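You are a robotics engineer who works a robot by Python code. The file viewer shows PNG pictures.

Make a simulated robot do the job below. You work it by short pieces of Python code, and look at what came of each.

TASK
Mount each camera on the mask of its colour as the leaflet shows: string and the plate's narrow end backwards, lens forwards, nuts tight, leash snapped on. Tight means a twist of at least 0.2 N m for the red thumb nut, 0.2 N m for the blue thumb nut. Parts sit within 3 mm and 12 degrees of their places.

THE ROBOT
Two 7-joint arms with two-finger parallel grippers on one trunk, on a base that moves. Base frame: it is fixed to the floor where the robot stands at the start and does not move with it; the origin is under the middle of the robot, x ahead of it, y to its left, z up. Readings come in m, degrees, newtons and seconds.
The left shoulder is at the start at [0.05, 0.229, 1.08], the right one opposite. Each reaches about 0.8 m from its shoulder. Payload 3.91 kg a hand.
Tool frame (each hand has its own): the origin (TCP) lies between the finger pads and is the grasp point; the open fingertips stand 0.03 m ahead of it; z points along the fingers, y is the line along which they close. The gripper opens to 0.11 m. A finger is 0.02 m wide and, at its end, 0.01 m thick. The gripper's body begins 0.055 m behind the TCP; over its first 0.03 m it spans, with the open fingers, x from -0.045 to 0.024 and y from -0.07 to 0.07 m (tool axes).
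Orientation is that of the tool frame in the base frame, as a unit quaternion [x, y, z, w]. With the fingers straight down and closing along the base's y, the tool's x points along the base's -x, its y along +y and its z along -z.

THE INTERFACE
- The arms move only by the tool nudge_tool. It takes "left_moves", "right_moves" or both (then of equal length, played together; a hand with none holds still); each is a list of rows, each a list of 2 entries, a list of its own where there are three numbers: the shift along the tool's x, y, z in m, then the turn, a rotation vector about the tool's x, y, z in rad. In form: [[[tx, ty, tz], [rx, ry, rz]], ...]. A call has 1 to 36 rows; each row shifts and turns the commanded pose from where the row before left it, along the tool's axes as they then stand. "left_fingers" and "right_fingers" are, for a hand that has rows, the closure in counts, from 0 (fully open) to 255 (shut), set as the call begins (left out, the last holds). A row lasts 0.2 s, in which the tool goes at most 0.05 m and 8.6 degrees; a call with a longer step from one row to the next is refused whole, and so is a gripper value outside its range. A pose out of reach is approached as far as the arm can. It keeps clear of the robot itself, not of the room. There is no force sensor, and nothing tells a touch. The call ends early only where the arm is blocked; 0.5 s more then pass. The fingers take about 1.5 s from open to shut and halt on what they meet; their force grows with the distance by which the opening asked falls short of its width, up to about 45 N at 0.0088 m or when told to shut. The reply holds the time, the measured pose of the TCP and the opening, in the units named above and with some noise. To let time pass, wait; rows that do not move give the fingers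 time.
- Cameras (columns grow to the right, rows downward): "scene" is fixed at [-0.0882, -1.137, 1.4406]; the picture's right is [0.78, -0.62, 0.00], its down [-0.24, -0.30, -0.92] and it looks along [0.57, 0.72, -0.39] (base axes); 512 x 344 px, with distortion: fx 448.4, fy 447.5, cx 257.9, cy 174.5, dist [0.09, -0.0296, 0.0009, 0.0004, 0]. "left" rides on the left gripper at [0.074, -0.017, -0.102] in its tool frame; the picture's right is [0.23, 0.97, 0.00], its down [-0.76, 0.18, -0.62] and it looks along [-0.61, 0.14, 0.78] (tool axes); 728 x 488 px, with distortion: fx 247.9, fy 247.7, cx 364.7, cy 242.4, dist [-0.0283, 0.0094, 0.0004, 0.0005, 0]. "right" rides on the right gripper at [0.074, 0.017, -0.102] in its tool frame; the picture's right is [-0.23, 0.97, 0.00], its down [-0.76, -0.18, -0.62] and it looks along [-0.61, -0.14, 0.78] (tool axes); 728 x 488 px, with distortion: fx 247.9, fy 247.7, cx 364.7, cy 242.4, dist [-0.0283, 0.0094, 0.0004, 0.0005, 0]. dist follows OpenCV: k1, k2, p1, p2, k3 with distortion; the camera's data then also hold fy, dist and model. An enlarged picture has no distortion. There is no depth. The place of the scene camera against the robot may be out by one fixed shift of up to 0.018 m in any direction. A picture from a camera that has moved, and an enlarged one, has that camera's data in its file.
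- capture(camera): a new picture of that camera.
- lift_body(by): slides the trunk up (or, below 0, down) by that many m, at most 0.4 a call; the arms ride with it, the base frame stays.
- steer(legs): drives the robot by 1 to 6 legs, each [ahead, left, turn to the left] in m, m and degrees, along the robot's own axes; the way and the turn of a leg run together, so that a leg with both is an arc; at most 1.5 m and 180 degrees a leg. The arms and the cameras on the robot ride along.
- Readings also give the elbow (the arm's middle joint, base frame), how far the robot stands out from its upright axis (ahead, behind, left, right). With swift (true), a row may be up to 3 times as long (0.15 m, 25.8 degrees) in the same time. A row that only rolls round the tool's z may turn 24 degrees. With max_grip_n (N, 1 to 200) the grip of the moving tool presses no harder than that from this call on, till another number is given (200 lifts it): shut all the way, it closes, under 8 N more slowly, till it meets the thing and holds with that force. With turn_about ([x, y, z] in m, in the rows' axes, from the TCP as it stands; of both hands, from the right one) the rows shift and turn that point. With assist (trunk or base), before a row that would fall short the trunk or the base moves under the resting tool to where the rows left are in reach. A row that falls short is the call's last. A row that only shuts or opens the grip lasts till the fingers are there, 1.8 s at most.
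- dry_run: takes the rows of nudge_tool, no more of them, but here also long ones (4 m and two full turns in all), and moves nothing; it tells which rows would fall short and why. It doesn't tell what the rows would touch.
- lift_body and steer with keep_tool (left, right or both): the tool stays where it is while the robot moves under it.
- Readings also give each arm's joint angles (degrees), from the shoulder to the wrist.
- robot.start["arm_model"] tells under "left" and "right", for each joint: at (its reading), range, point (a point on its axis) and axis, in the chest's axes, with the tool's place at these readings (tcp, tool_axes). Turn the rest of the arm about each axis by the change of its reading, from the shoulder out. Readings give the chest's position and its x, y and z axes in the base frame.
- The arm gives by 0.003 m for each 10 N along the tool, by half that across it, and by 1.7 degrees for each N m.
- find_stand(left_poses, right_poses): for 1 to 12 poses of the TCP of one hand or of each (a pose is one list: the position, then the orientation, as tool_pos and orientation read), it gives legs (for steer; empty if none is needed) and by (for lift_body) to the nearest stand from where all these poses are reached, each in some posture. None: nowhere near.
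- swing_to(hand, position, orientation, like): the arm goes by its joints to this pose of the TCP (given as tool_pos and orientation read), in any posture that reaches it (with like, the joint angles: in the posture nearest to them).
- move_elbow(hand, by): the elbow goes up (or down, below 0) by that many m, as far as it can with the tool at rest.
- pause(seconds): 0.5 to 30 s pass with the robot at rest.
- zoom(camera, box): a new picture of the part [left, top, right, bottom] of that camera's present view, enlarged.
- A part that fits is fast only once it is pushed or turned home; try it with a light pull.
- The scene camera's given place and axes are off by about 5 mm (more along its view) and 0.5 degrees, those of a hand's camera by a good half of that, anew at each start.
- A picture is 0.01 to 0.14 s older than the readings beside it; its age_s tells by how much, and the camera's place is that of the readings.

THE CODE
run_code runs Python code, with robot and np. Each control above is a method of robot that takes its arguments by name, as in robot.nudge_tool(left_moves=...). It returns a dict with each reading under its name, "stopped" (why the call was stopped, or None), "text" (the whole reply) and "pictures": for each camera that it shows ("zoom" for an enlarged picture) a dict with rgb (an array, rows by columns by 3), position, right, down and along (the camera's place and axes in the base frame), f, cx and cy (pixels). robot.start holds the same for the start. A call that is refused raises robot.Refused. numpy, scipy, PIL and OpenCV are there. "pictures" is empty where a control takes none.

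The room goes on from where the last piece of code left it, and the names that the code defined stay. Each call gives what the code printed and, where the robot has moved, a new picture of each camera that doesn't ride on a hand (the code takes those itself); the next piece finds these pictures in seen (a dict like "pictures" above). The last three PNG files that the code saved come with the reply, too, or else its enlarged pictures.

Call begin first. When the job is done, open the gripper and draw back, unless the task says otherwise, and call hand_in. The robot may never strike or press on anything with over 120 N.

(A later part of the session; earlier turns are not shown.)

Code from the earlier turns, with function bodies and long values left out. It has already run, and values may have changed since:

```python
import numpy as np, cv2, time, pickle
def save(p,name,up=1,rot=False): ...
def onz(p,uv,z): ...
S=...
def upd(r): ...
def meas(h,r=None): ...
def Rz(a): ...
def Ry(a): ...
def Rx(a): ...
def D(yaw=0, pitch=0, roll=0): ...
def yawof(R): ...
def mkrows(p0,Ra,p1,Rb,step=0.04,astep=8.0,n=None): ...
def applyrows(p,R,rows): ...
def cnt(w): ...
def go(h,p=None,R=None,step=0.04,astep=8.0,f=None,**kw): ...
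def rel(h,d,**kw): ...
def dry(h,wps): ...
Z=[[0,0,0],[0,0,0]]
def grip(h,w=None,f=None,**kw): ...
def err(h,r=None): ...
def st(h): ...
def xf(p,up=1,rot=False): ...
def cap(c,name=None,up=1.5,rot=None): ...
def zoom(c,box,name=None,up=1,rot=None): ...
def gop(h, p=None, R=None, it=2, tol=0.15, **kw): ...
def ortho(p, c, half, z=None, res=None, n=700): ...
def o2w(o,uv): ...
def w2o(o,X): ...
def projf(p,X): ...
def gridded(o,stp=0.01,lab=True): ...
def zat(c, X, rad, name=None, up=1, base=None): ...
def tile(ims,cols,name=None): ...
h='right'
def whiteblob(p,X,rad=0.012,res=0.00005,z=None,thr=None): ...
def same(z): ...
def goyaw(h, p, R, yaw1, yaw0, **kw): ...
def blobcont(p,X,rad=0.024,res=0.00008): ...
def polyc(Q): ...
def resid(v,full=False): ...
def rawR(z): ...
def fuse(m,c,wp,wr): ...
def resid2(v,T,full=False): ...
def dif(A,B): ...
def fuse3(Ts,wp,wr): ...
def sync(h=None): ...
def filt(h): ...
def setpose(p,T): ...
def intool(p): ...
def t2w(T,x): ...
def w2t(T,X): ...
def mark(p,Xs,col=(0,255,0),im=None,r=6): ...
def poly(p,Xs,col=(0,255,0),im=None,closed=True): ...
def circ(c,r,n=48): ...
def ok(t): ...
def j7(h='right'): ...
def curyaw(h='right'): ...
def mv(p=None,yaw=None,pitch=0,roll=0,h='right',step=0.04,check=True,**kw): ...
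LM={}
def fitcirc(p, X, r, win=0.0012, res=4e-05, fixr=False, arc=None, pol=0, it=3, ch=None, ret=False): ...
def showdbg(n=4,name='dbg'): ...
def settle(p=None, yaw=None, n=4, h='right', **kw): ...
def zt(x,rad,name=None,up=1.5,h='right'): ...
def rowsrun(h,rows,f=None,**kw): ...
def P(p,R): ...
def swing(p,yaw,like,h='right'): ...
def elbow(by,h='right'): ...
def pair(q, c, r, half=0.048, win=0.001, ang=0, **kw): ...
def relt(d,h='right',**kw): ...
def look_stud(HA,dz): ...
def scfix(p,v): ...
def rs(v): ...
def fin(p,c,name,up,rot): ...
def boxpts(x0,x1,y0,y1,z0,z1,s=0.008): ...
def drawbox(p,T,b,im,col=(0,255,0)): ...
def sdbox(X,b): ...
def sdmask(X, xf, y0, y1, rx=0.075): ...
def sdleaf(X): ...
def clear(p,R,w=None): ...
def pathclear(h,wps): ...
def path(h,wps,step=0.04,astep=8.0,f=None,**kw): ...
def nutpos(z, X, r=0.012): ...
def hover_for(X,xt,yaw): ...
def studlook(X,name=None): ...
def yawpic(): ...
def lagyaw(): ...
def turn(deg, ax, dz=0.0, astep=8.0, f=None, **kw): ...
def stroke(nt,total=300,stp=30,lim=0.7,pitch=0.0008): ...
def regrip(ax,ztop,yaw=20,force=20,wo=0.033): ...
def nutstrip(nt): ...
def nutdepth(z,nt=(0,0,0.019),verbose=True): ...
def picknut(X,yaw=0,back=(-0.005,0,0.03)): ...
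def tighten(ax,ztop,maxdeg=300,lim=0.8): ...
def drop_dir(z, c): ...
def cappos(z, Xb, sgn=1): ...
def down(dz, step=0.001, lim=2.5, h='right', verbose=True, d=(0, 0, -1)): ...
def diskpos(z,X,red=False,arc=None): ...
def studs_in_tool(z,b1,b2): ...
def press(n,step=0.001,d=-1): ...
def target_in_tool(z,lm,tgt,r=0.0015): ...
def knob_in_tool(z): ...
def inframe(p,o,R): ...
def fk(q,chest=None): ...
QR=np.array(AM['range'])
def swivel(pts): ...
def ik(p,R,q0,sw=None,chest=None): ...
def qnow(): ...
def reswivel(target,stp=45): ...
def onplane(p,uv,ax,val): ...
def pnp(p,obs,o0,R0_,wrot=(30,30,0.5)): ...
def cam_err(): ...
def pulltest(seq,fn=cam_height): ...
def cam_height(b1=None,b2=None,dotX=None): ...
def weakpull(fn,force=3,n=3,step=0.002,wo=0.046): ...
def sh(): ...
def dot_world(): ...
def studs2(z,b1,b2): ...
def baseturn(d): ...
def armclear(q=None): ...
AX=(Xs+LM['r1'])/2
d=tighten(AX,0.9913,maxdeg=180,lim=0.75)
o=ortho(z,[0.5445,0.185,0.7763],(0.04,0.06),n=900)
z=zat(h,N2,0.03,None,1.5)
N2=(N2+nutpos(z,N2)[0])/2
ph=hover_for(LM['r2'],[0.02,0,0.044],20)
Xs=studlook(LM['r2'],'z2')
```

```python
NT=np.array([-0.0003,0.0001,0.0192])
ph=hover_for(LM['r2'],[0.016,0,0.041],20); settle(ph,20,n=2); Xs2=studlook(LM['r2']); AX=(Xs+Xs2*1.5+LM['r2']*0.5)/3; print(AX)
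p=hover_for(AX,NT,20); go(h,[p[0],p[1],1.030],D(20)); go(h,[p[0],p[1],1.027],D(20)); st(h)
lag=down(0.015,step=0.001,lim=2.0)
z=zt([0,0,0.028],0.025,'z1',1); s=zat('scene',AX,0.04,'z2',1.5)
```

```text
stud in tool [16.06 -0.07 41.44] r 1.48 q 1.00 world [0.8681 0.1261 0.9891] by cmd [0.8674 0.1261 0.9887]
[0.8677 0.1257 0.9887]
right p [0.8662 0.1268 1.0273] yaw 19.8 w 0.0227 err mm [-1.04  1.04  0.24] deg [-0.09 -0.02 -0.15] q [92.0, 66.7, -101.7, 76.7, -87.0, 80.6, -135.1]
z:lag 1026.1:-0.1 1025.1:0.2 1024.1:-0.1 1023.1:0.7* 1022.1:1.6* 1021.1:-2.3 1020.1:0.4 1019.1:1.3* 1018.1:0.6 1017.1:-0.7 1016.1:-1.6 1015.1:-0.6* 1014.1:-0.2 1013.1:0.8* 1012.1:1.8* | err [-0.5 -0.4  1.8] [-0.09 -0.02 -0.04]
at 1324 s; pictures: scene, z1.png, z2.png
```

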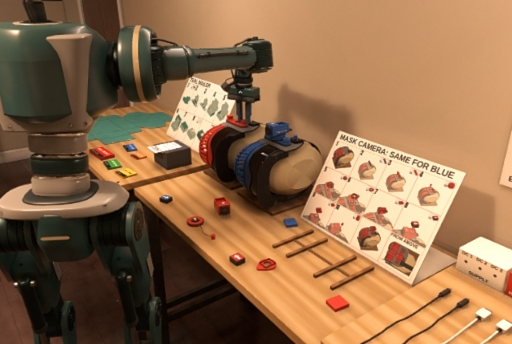

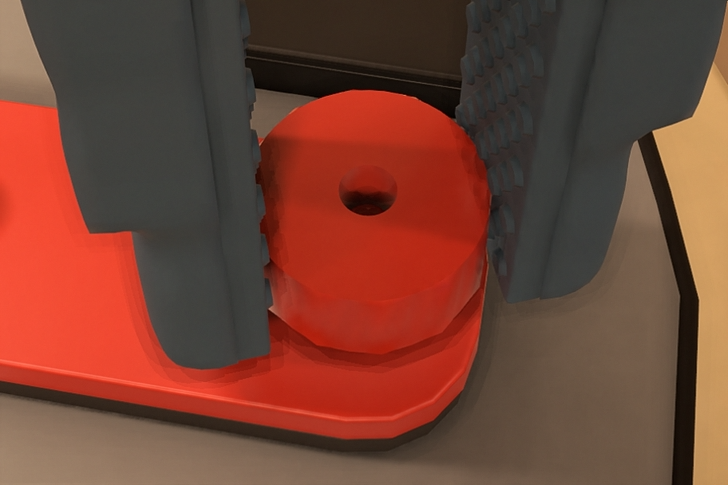

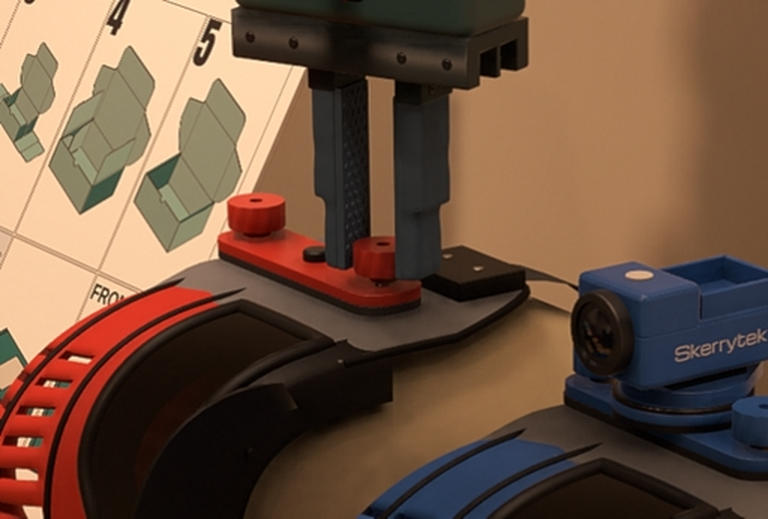

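```python
lg=stroke(NT,pitch=0.0004); zt_=0.9940
for k in range(3):
    if lg>0.7: break
    nt=regrip(AX,zt_); lg=stroke(nt); zt_-=0.00067
    z=zt([0,0,0.025],0.02,up=1); nutdepth(z,nt)
z=zt([0,0,0.025],0.02,'z1',1); st(h)
```

```text
-10:0.03(1.8) -40:-0.14(1.8) -70:0.29(1.7) -100:0.09(1.7) -130:0.16(1.7) -160:0.19(1.0) -190:0.12(1.1) -220:0.19(1.0) -250:0.02(0.9) -280:0.17(0.9) | z 1012.6 w 0.0227
regrip w 0.0239 nut [ 1.   0.1 19. ] [ 0.7  0.  19.6] q 0.82 err [ 0.7 -0.8  1.2]
-10:-0.22(1.3) -40:-0.22(-0.4) -70:-0.21(-0.5) -100:-0.17(0.9) -130:-0.23(0.9) -160:-0.16(0.8) -190:-0.17(0.5) -220:-0.18(0.5) -250:-0.16(0.1) -280:-0.06(0.1) | z 1012.6 w 0.0239
hole [ 0.8   0.09 19.42] stud depth 2.70 mm q 1.00 1.00
regrip w 0.024 nut [ 1.1  0.1 19. ] [ 0.6  0.  19.8] q 0.80 err [-0.4  0.3 -0.3]
-10:0.04(-0.2) -40:0.07(-0.5) -70:-0.22(-0.5) -100:-0.31(1.2) -130:-0.21(1.1) -160:-0.24(1.2) -190:-0.24(0.8) -220:-0.25(0.7) -250:-0.18(0.8) -280:-0.23(0.1) | z 1011.8 w 0.0238
hole [ 0.79  0.08 19.58] stud depth 3.20 mm q 1.00 1.00
regrip w 0.0226 nut [ 0.6  0.1 19. ] [ 0.3  0.  19.6] q 0.67 err [-0.3 -0.4 -0.3]
-10:-0.02(-0.4) -40:-0.30(-0.3) -70:-0.21(-0.3) -100:-0.23(-0.4) -130:0.05(-0.3) -160:-0.10(0.3) -190:0.04(0.3) -220:-0.18(0.4) -250:0.07(0.4) -280:-0.02(0.4) | z 1011.4 w 0.0226
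hole [ 0.43  0.11 19.41] stud depth 2.53 mm q 1.00 1.00
right p [0.8668 0.126  1.0114] yaw 80.0 w 0.0226 err mm [-0.66  0.09  0.44] deg [-0.06  0.26  0.02] q [78.9, 66.0, -89.4, 75.0, -91.8, 79.7, 164.3]
at 1398 s; pictures: scene, z1.png
```

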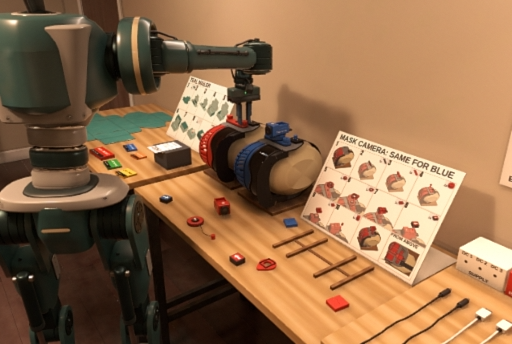

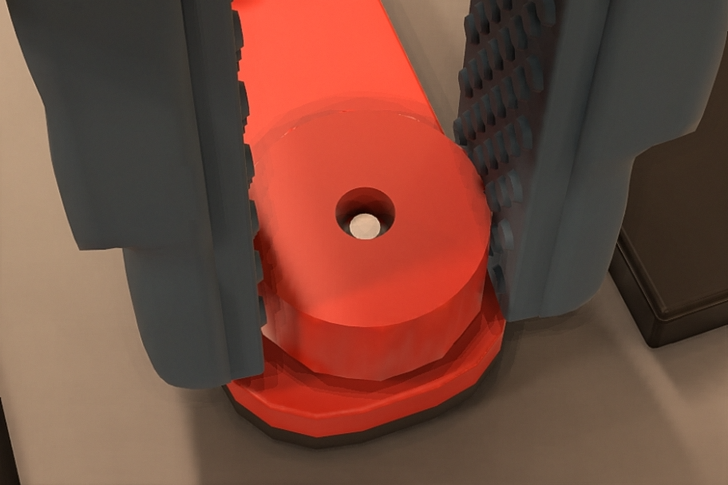

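```python
d=tighten(AX,0.9915,lim=0.75); print(d)
if not d: d=tighten(AX,0.9913,maxdeg=180,lim=0.75); print(d)
st(h); z=zt([0,0,0.025],0.02,'z1',1)
```

```text
regrip w 0.0237 nut [ 0.4  0.1 19. ] [ 0.1  0.  19.4] q 0.76 err [-0.5  0.4 -0.2]
start depth 2.60
-10 [-0.09 -0.01  0.18  0.3   0.26  0.23] mean 0.15 w 0.0237 depth 2.54 [-0.5  0.4 -0.2]
-40 [-0.09 -0.03 -0.09 -0.01 -0.01 -0.11] mean -0.06 w 0.0237 depth 2.48 [-0.4  0.5 -0.3]
-70 [ 0.04  0.18  0.27 -0.1   0.04  0.14] mean 0.10 w 0.0237 depth 2.39 [-0.4  0.4 -0.4]
-100 [ 0.23  0.01  0.23 -0.07  0.44 -0.06] mean 0.13 w 0.0237 depth 2.33 [-0.3  0.4 -0.4]
-130 [ 0.1   0.24  0.25 -0.04  0.02  0.37] mean 0.16 w 0.0237 depth 2.27 [-0.3  0.3 -0.5]
-160 [ 0.01  0.14 -0.05  0.24  0.31  0.09] mean 0.12 w 0.0234 depth 2.26 [-0.3  0.3 -0.5]
-190 [0.23 0.05 0.2  0.43 0.07 0.22] mean 0.20 w 0.0234 depth 2.15 [-0.3  0.3 -0.6]
-220 [0.41 0.07 0.35 0.32 0.04 0.3 ] mean 0.25 w 0.0234 depth 2.13 [-0.2  0.2 -0.6]
-250 [0.28 0.41 0.21 0.47 0.42 0.25] mean 0.34 w 0.0234 depth 2.11 [-0.3  0.2 -0.6]
-280 [0.28 0.41 0.28 0.11 0.24 0.26] mean 0.27 w 0.0234 depth 2.07 [ 0.1 -0.2  0.2]
False
regrip w 0.0235 nut [ 0.4  0.  19. ] [ 0.2 -0.  19.3] q 0.78 err [-0.5 -0.  -0.2]
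start depth 2.05
-10 [ 0.11 -0.14  0.06  0.18  0.16  0.17] mean 0.09 w 0.0222 depth 2.05 [-0.1  0.1  0.1]
-40 [0.31 0.41 0.24 0.15 0.42 0.14] mean 0.28 w 0.0222 depth 2.02 [-0.1  0.1  0.1]
-70 [0.29 0.46 0.42 0.46 0.45 0.55] mean 0.44 w 0.0222 depth 2.02 [0.  0.1 0.1]
-100 [0.68 0.86 0.46 0.65 0.6  0.59] mean 0.64 w 0.0222 depth 2.02 [0.1 0.1 0.1]
-110 [1.13 0.8 ] mean 0.97 w 0.0233 depth 2.01 [1.1 1.  0.6]
True
right p [0.8685 0.1263 1.0109] yaw -109.1 w 0.0233 err mm [1.11 0.96 0.61] deg [-0.2   0.14  0.87] q [80.8, 65.9, -91.7, 75.0, -91.0, 79.5, -6.6]
at 1467 s; pictures: scene, z1.png
```

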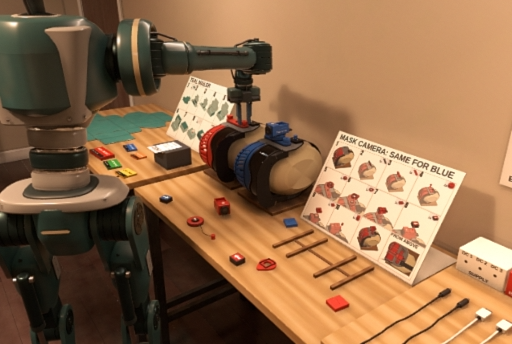

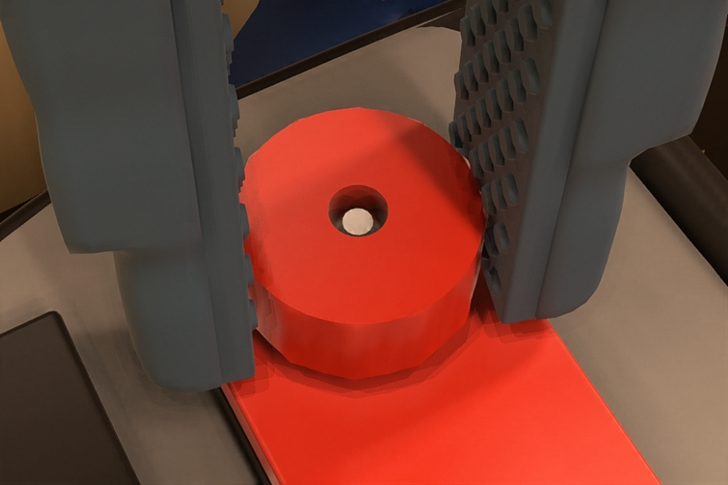

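```python
print('loaded',np.round([lagyaw() for i in range(3)],2)); grip(h,0.036,max_grip_n=20); rowsrun(h,[Z]); print('free',np.round([lagyaw() for i in range(3)],2))
rel(h,[0,0,0.004]); S.free=True; S.n[h]=2; rel(h,[0,0,0.03],step=0.015)
mid=(LM['r1']+LM['r2'])/2
settle([mid[0],mid[1],1.04],-93.4,n=2); grip(h,0.06)
z=zt([0.005,0,0.05],0.07,'z1')
b=fitcirc(z,[mid[0],mid[1],0.9802],0.0048,win=0.0015); print('boss',b,mid)
o=ortho(z,[0.89,0.165,0.9769],(0.045,0.075),n=1000); save(gridded(o),'o.png')
```

```text
loaded [0.8 0.8 0.8]
free [-0.2 -0.2 -0.2]
boss (array([0.8708, 0.1733, 0.9802]), np.float64(0.006218810599343582), np.float64(0.5583333333333333)) [0.8703 0.1741 0.9891]
at 1472 s; pictures: scene, z1.png, o.png
```

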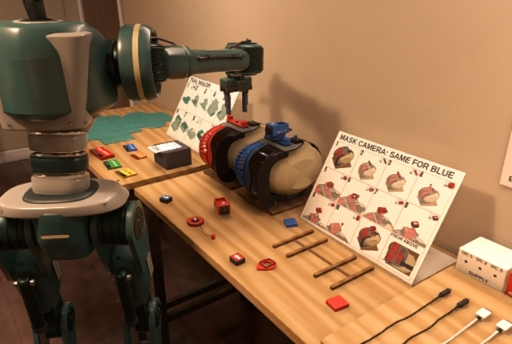

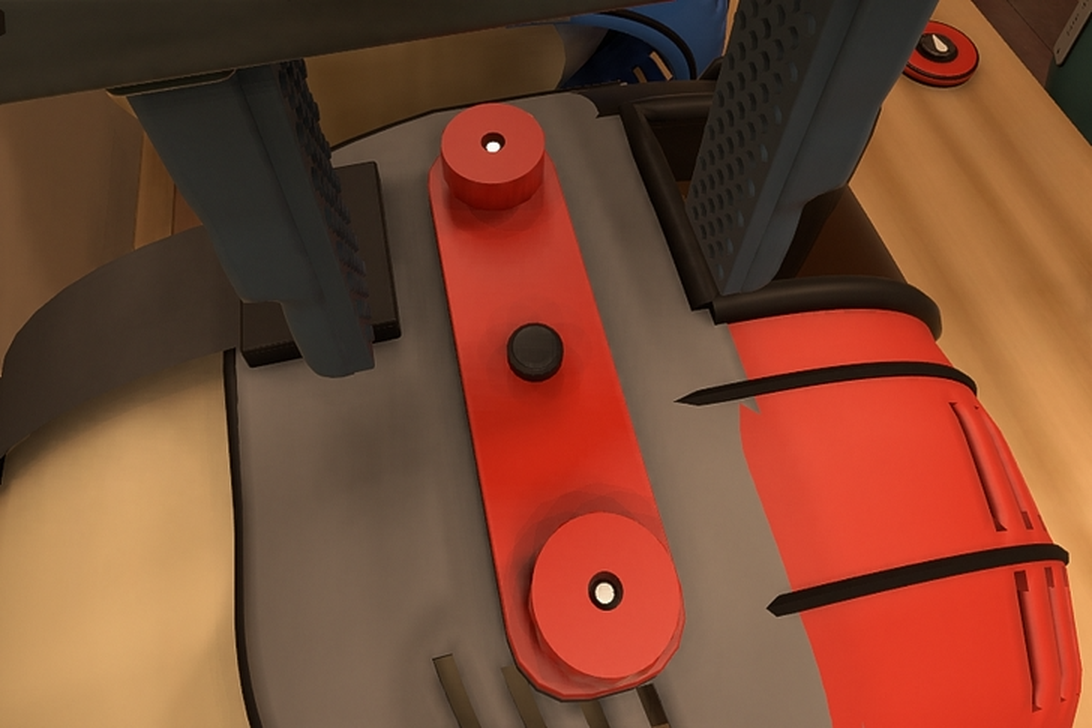

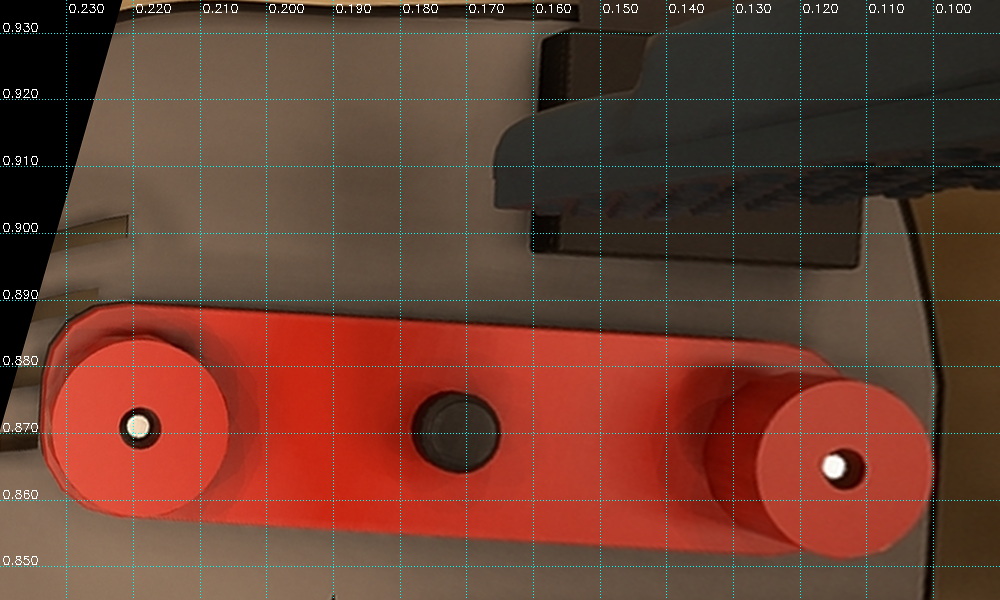

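```python
A,B=studs2(z,LM['r1'],LM['r2']); off=(t2w(z['T'],A)+t2w(z['T'],B))/2-mid; print('off',off)
v=z['position']-mid; a0=np.degrees(np.arctan2(v[1],v[0]))
b0=fitcirc(z,[mid[0]+off[0],mid[1]+off[1],0.9762+off[2]],0.006,win=0.0015,arc=(a0-80,a0+80),fixr=True); print('boss base',b0, (b0[0]-off-mid)*1000)
b1=fitcirc(z,[mid[0]+off[0],mid[1]+off[1],0.9792+off[2]],0.006,win=0.0015,arc=(a0+100,a0+260),fixr=True); print('boss top',b1, (b1[0]-off-mid)*1000)
mv([0.84,0.15,1.08],-93); mv([0.68,0.05,1.06],-130); print(armclear(),swivel(fk(qnow())[2])); st(h)
z=zat(h,[0.53,-0.10,0.77],0.09,'z1',1.5)
o=ortho(z,[0.53,-0.10,0.769],(0.06,0.10),n=1100); save(gridded(o),'o.png')
s=zat('scene',[0.53,-0.10,0.77],0.06,'z2',2)
```

```text
pair [47.48  0.15 50.23] [-48.52  -0.25  50.23] r 1.54 1.56 q 1.00 0.93
off [-0.0003 -0.0007  0.0014]
boss base (array([0.8705, 0.1726, 0.9776]), 0.006, np.float64(1.0)) [  0.51    -0.8213 -12.9017]
boss top (array([0.8706, 0.1726, 0.9806]), 0.006, np.float64(1.0)) [ 0.5255 -0.7726 -9.9017]
0.188 88.11970543449323
right p [0.6809 0.0488 1.06  ] yaw -129.9 w 0.0602 err mm [ 0.72 -0.96 -0.  ] deg [-0.25 -0.12  0.04] q [80.6, 89.9, -84.7, 128.7, -92.7, 87.1, 43.9]
at 1475 s; pictures: scene, z1.png, o.png, z2.png
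```

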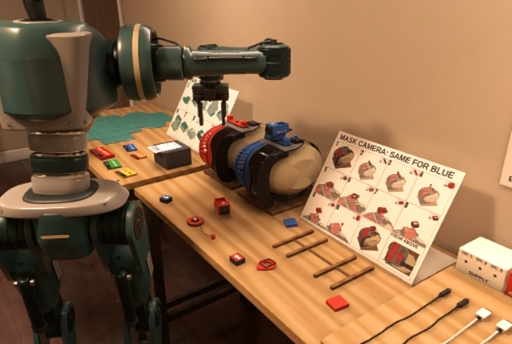

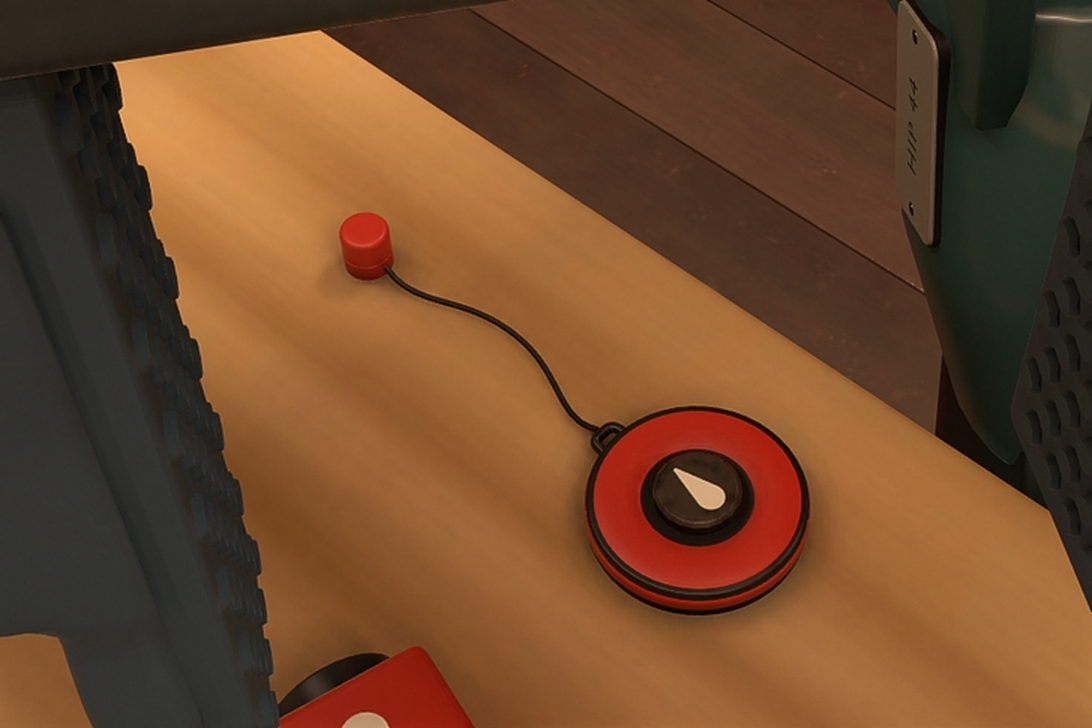

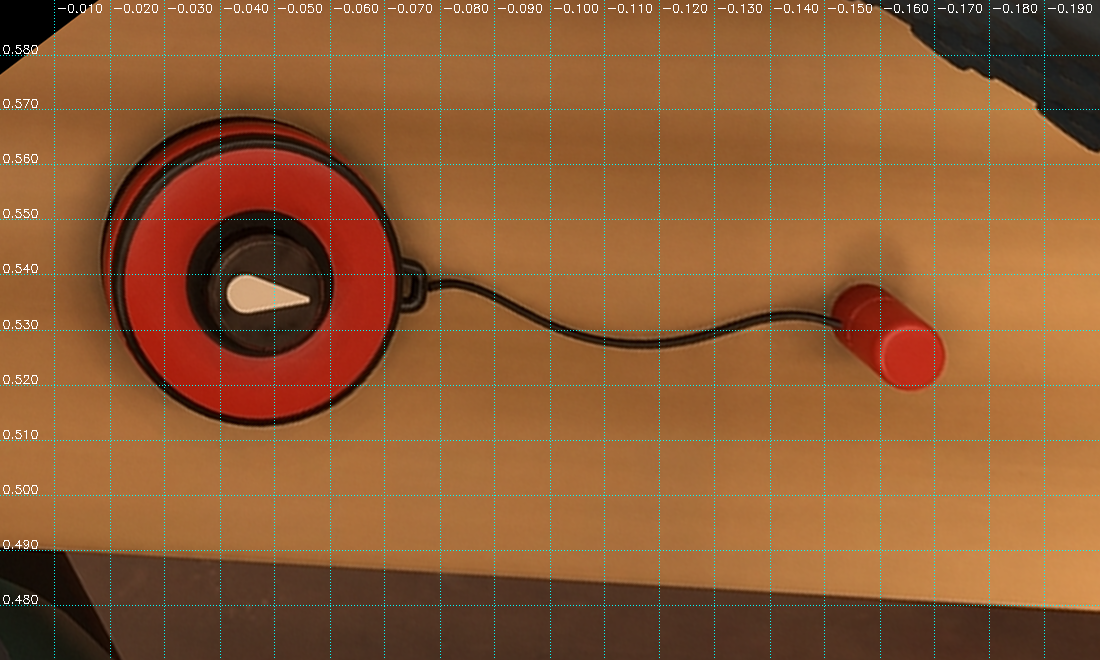

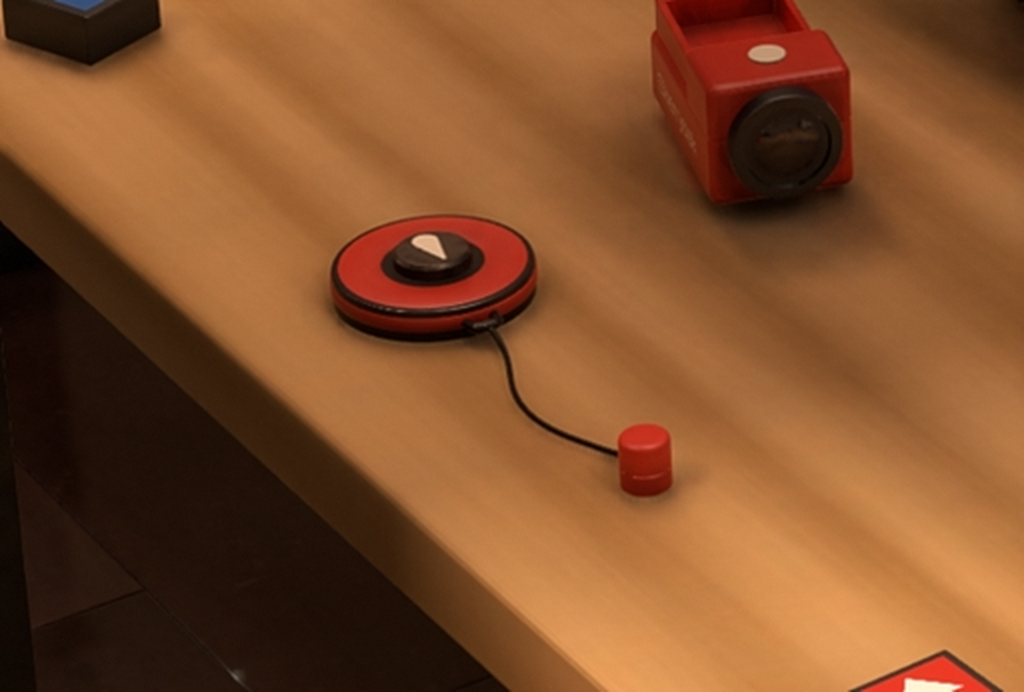

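```python
BOSS=np.array([mid[0]+0.0005,mid[1]-0.0008,0.9762])
def chest_at(x,y,th,z=1.275): return (np.array([x,y,z]),Rz(th))
def margin(p,yaw,ch,sws=(55,75,95)):
    best=(-99,None,None)
    for sw in sws:
        q0=np.array([85,80,-100,95,-90,70,np.clip(-yaw-100,-160,160)],float)
        q_,e=ik(np.array(p,float),D(yaw),q0,sw,ch); m=min((q_-QR[:,0])[:6].min(),(QR[:,1]-q_)[:6].min(),q_[3]-20)-e*3
        if m>best[0]: best=(round(m),sw,round(q_[6]))
    return best
poses=[([0.5355,-0.152,0.796],-80),([0.523,-0.056,0.805],31),([0.5383,-0.047,0.792],-139),([0.62,0.02,0.95],-110),([0.67,0.08,1.04],-90),([0.882,0.173,1.02],-48),([0.915,0.135,1.012],-90)]
t0=time.time()
for b in [(0.2,0,55),(0.2,0.06,40),(0.17,0.12,40),(0.19,0.12,35),(0.17,0.15,45)]:
    print(b,[margin(p,y,chest_at(*b),(60,85)) for p,y in poses])
print(time.time()-t0)
```

```text
(0.2, 0, 55) [(3, 85, -45), (8, 85, -108), (11, 85, 62), (9, 85, 33), (17, 85, 10), (34, 85, -70), (34, 85, -36)]
(0.2, 0.06, 40) [(9, 85, -45), (13, 85, -118), (16, 85, 53), (13, 85, 25), (22, 85, 3), (33, 85, -77), (26, 85, -44)]
(0.17, 0.12, 40) [(-48, 60, -18), (19, 60, -122), (21, 60, 50), (15, 85, 10), (23, 85, -9), (32, 85, -85), (21, 60, -56)]
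(0.19, 0.12, 35) [(8, 85, -58), (17, 85, -137), (19, 85, 35), (15, 85, 14), (22, 85, -6), (32, 85, -83), (22, 60, -53)]
(0.17, 0.15, 45) [(-58, 85, -74), (5, 85, -159), (9, 85, 14), (12, 60, 11), (18, 60, -14), (34, 85, -83), (33, 85, -51)]
4.159121036529541
at 1475 s; pictures: none, as the robot has not moved
```

```python
mv([0.68,0.05,1.09],-90); y=curyaw()
r=upd(robot.steer(legs=[[0.050,0.035,0],[0,0,-15]])); print(r['stopped'],r['robot x, y, heading']); sync(); S.yaw=y-15; S.free=True; st(h)
grip(h,0.026)
mv([0.60,-0.10,0.95],-80); print(armclear(),swivel(fk(qnow())[2])); st(h)
mv([0.5355,-0.152,0.86],-80); print(armclear(),swivel(fk(qnow())[2])); st(h)
settle([0.5355,-0.152,0.83],-80); st(h)
z=zat(h,[0.5355,-0.148,0.765],0.025,'z1',1.5); cb,ct=cappos(z,[0.5355,-0.152,0.76]); showdbg(2)
```

```text
None [0.1986, 0.0614, 40.2]
right p [ 0.6768 -0.0147  1.0887] yaw -104.8 w 0.0602 err mm [0. 0. 0.] deg [0. 0. 0.] q [81.9, 90.2, -79.5, 128.8, -88.4, 91.7, 3.6]
0.175 66.63053409320916
right p [ 0.5992 -0.1001  0.9505] yaw -79.9 w 0.0253 err mm [-0.53 -0.07  0.33] deg [-0.06  0.05  0.09] q [62.1, 105.7, -99.7, 139.4, -114.8, 61.2, -20.5]
0.158 36.58340688302666
right p [ 0.5356 -0.1523  0.8583] yaw -79.9 w 0.0253 err mm [ 0.08 -0.22 -1.27] deg [-0.07  0.06  0.1 ] q [51.5, 100.5, -120.5, 134.4, -147.2, 42.3, -1.2]
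right p [ 0.5357 -0.1518  0.83  ] yaw -79.9 w 0.0253 err mm [0.2 0.2 0. ] deg [-0.09  0.07  0.14] q [50.5, 94.4, -123.1, 129.6, -152.2, 40.2, 5.6]
cap bottom [ 534.61 -151.23  760.  ] q 0.31 top [ 534.69 -153.43  772.9 ] q 0.30
at 1487 s; pictures: scene, z1.png, dbg.png
```

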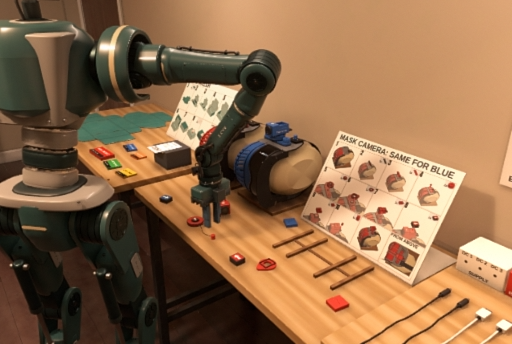

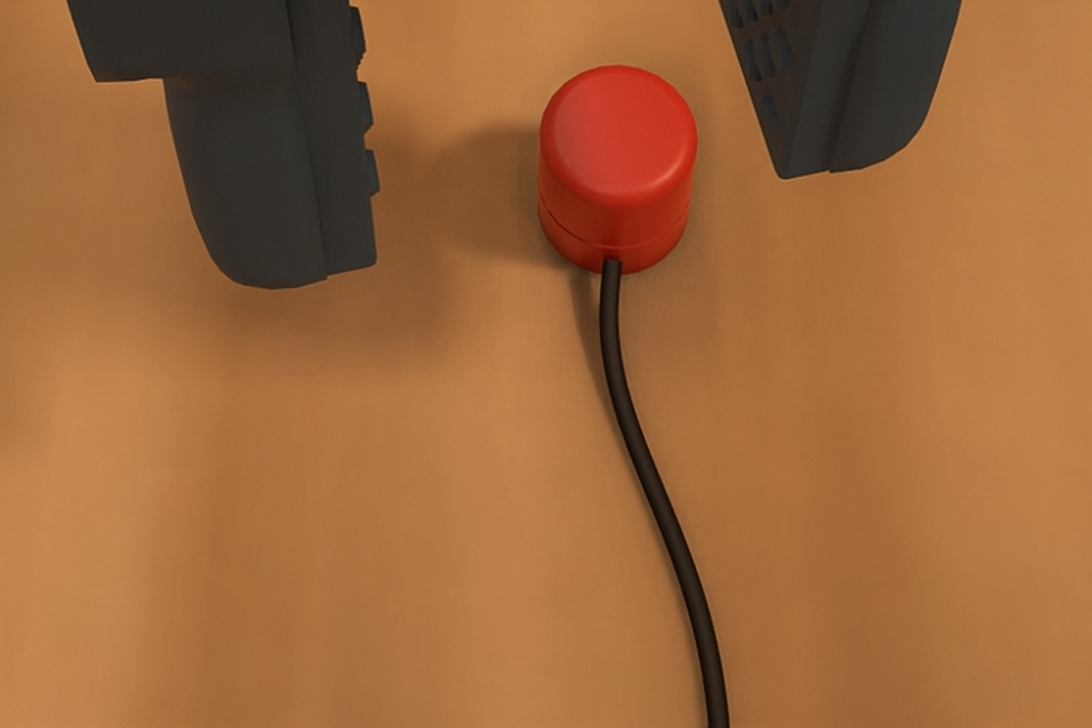

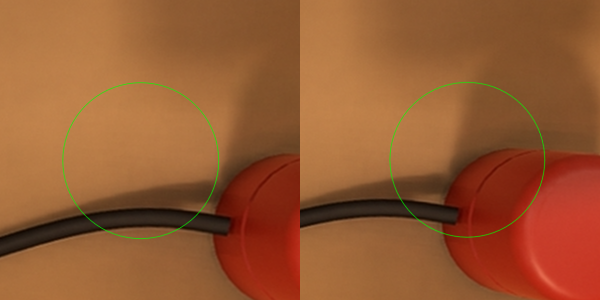

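```python
g=onz(z,(618,128),0.774); print(g); cb,ct=cappos(z,[g[0],g[1],0.76])
mv([0.54,-0.155,0.89],-80)
for sw in (50,60,70,80): q_,e=ik(np.array([g[0],g[1],0.796]),D(-80),qnow(),sw); print(sw,q_.round(0),round(e,1),armclear(q_))
for sw in (50,60,70,80): q_,e=ik(S.cmd[h][0],D(-80),qnow(),sw); print(sw,q_.round(0),round(e,1),armclear(q_))
```

```text
[ 0.5288 -0.1635  0.774 ]
cap bottom [ 528.71 -163.74  760.  ] q 0.94 top [ 528.73 -163.49  772.9 ] q 1.00
50 [ -66.   68.    1.  123. -148.   48.  -17.] 3.5 0.133
60 [ -66.   58.    6.  123. -146.   52.  -28.] 1.3 0.134
70 [ -65.   50.   10.  123. -145.   57.  -37.] 0.0 0.135
80 [ -62.   41.   13.  123. -145.   62.  -46.] 0.0 0.135
50 [  71.  112. -131.  139. -137.   50.  -17.] 0.0 0.172
60 [  87.  118. -141.  139. -135.   56.  -26.] 0.0 0.172
70 [  97.  126. -146.  139. -134.   63.  -34.] 0.0 0.172
80 [ 104.  133. -147.  139. -133.   69.  -41.] 2.7 0.172
at 1488 s; pictures: scene
```

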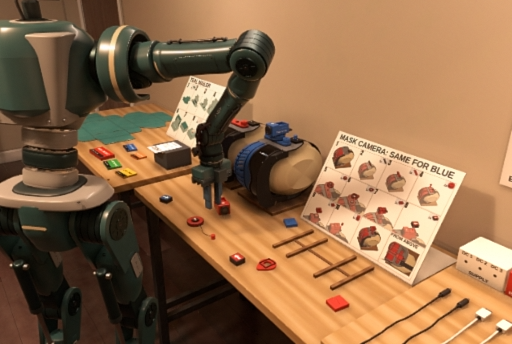

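```python
CP=(cb+ct)/2; CP[2]=0.76
print(dry(h,[(np.array([CP[0],CP[1],0.796]),D(-80)),(np.array([CP[0],CP[1],0.815]),D(-80)),(np.array([0.51,-0.10,0.815]),D(-25)),(np.array([0.523,-0.056,0.805]),D(31))]))
settle([0.533,-0.085,0.845],-80,n=2); st(h)
z=zat(h,[0.5383,-0.047,0.769],0.04,'z1',1.5); dc,dcs=diskpos(z,np.array([0.5383,-0.047,0.769]),red=True); print(drop_dir(z,[dc[0],dc[1],0.7732])); showdbg(2)
```

```text
every row is in reach
right p [ 0.534  -0.085   0.8453] yaw -79.9 w 0.0253 err mm [1.  0.  0.3] deg [-0.01  0.16  0.07] q [53.1, 85.3, -118.3, 133.5, -147.3, 51.5, 10.7]
disk [539.45 -47.01 769.  ] by size [539.45 -47.11 768.5 ] q 1.00
(array([ 0.5396, -0.0456,  0.7732]), np.float64(-95.38443593502913), np.float64(61.5))
at 1491 s; pictures: scene, z1.png, dbg.png
```

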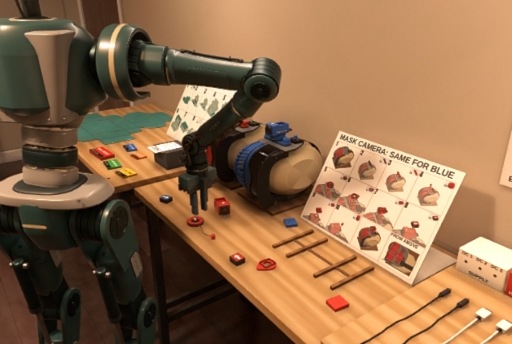

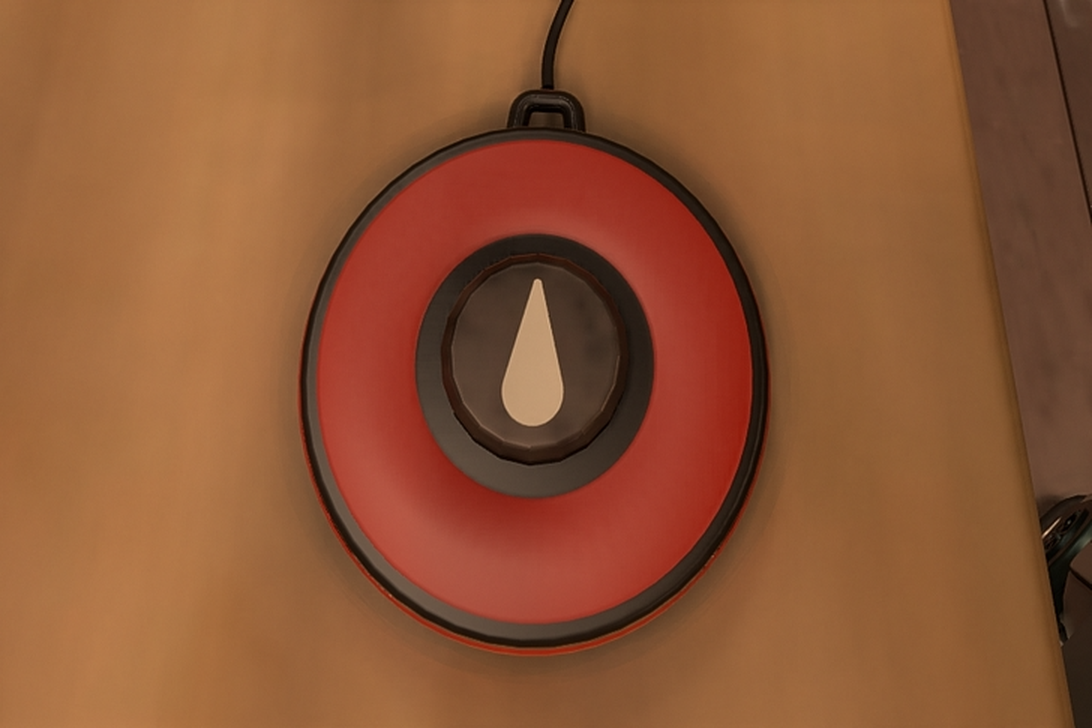

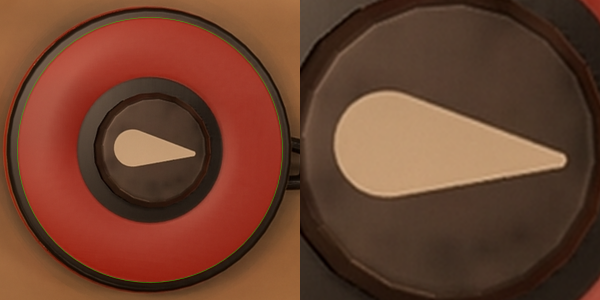

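```python
DC=np.array([dc[0],dc[1],0.769]); EYE=-95.4
mv([CP[0],CP[1],0.835],-80); settle([CP[0],CP[1],0.815],-80,n=2)
z=zat(h,CP+[0,0,0.007],0.025,None,1.5); cb,ct=cappos(z,CP); e=(cb+ct)[:2]/2-z['T'][0][:2]; print(e)
rel(h,[e[0]*0.6,e[1]*0.6,0]); lag=down(0.019,step=0.0038,lim=2.8)
print(grip(h,0.0,max_grip_n=12)); rowsrun(h,[Z,Z]); st(h)
rel(h,[0,0.004,0.010],step=0.004); S.free=True; S.n[h]=2
z=zt([0,0,0.03],0.025,'z1'); tb,tt=cappos(intool(z),[0,0,0.036],-1); showdbg(2)
```

```text
cap bottom [ 527.37 -163.87  760.  ] q 0.24 top [ 528.48 -162.55  772.9 ] q 1.00
[-0.0008  0.001 ]
z:lag 811.1:-0.5 807.3:0.4 803.5:-0.6 799.7:0.3 795.9:0.5 | err [-0.7 -0.3  0.5] [-0.13 -0.01  0.08]
0.0125
right p [ 0.5279 -0.1631  0.7965] yaw -80.3 w 0.0124 err mm [-0.34 -0.1   0.6 ] deg [-0.13 -0.01 -0.4 ] q [44.7, 87.5, -123.9, 122.6, -161.0, 35.9, 16.4]
cap bottom [ 0.55  0.02 36.  ] q 0.78 top [ 0.57 -0.06 23.1 ] q 0.73
at 1500 s; pictures: scene, z1.png, dbg.png
```

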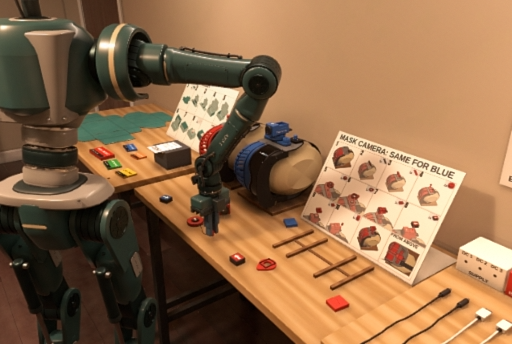

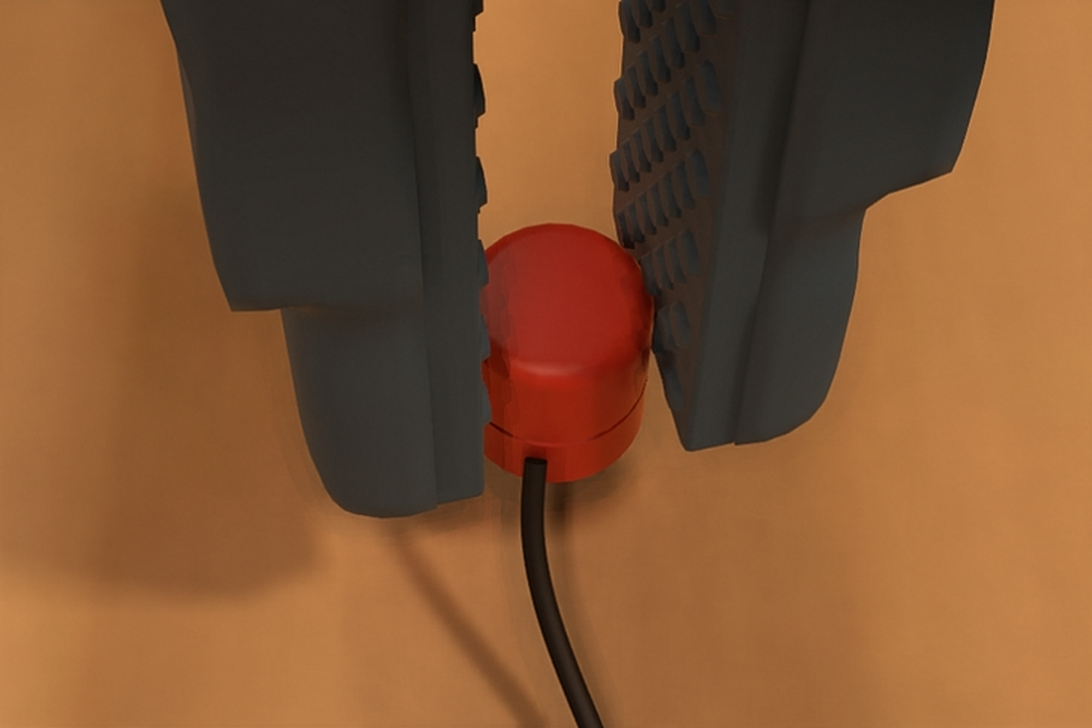

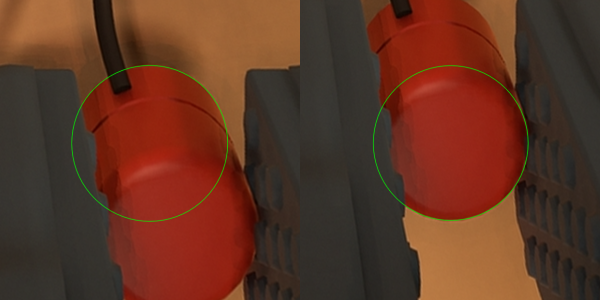

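```python
a=np.radians(EYE-55); CT=DC+0.018*np.array([np.cos(a),np.sin(a),0]); print(CT)
mv([0.530,-0.135,0.812],-50,step=0.008); mv([0.528,-0.10,0.816],-10,step=0.008); mv([CT[0],CT[1],0.816],29.6,step=0.008); st(h)
settle([CT[0],CT[1],0.813],29.6,n=2)
z=zt([0.005,0,0.04],0.05,'z1'); dc2,_=diskpos(z,DC,red=True,arc=(90,150)); s=zat('scene',DC+[-0.01,-0.02,0.01],0.045,'z2',2); showdbg(1)
```

```text
[ 0.5238 -0.0559  0.769 ]
right p [ 0.5252 -0.0556  0.815 ] yaw 29.5 w 0.012 err mm [ 1.12  0.24 -0.8 ] deg [-0.   -0.   -0.04] q [52.9, 74.5, -120.6, 128.8, -150.5, 52.8, -89.8]
disk [540.04 -47.59 769.  ] by size [539.76 -47.67 769.48] q 0.93
at 1506 s; pictures: scene, z1.png, z2.png, dbg.png
```

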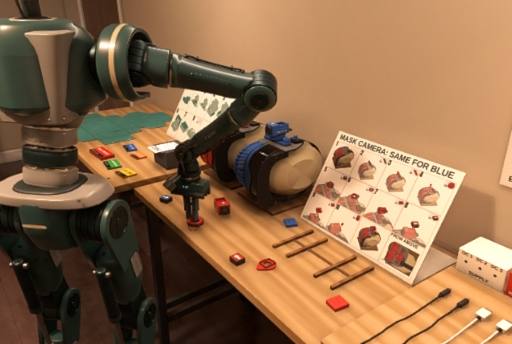

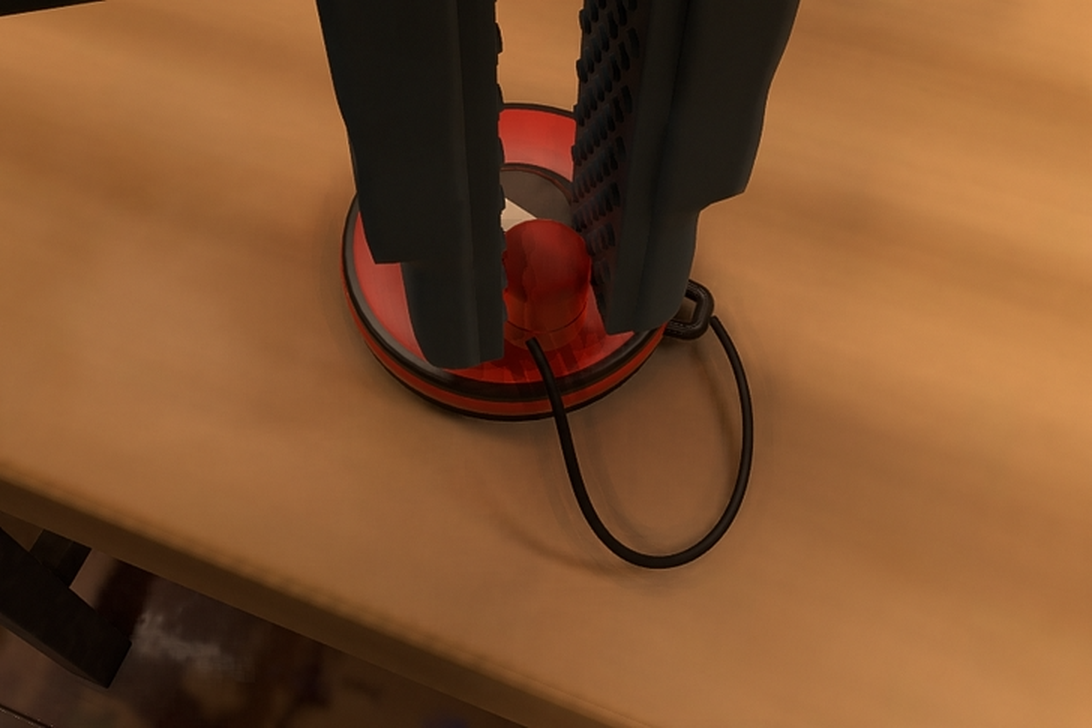

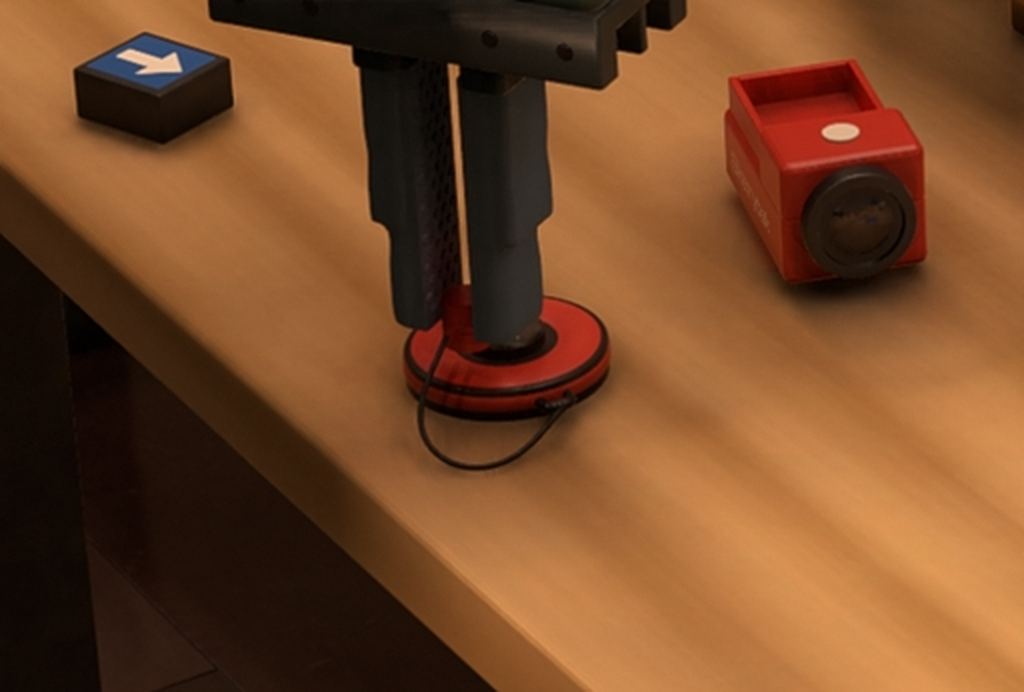

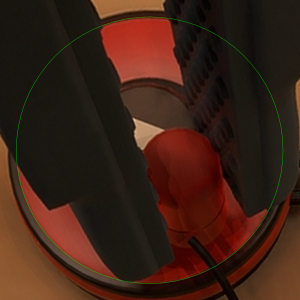

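```python
print(w2t(z['T'],dc2)*1000)
relt([-0.0008,0,0]); lag=down(0.0085,step=0.0017,lim=3)
z=zt([0.005,0,0.035],0.03,'z1',1); 
grip(h,0.021,max_grip_n=12); rowsrun(h,[Z]); rel(h,[0,0,0.014],step=0.005); S.free=True; S.n[h]=2; rel(h,[0,0,0.02],step=0.01)
grip(h,0.063); mv([DC[0],DC[1],0.845],-60); settle([DC[0],DC[1],0.83],EYE-45,n=2); st(h)
z=zat(h,DC,0.045,'z2',1.5); dc,dcs=diskpos(z,DC,red=True); print(drop_dir(z,[dc[0],dc[1],0.7732])); s=zat('scene',DC+[-0.01,-0.02,0.01],0.045,'z3',1.5)
```

```text
[-17.3723  -0.1579  44.9148]
z:lag 811.1:0.9* 809.4:1.6 807.7:0.1 806.0:0.4 804.3:0.9 | err [-0.2 -0.3  0.9] [ 0.2  -0.21  0.1 ]
right p [ 0.5401 -0.0472  0.8284] yaw -140.2 w 0.0627 err mm [ 0.49 -0.14 -1.2 ] deg [0.08 0.03 0.13] q [38.5, 77.1, -99.8, 129.3, -144.5, 56.3, 71.3]
disk [539.88 -47.21 769.  ] by size [539.49 -47.39 768.06] q 0.96
(array([ 0.54  , -0.0458,  0.7732]), np.float64(-95.56932174856874), np.float64(62.292500000000004))
at 1520 s; pictures: scene, z1.png, z2.png, z3.png
```

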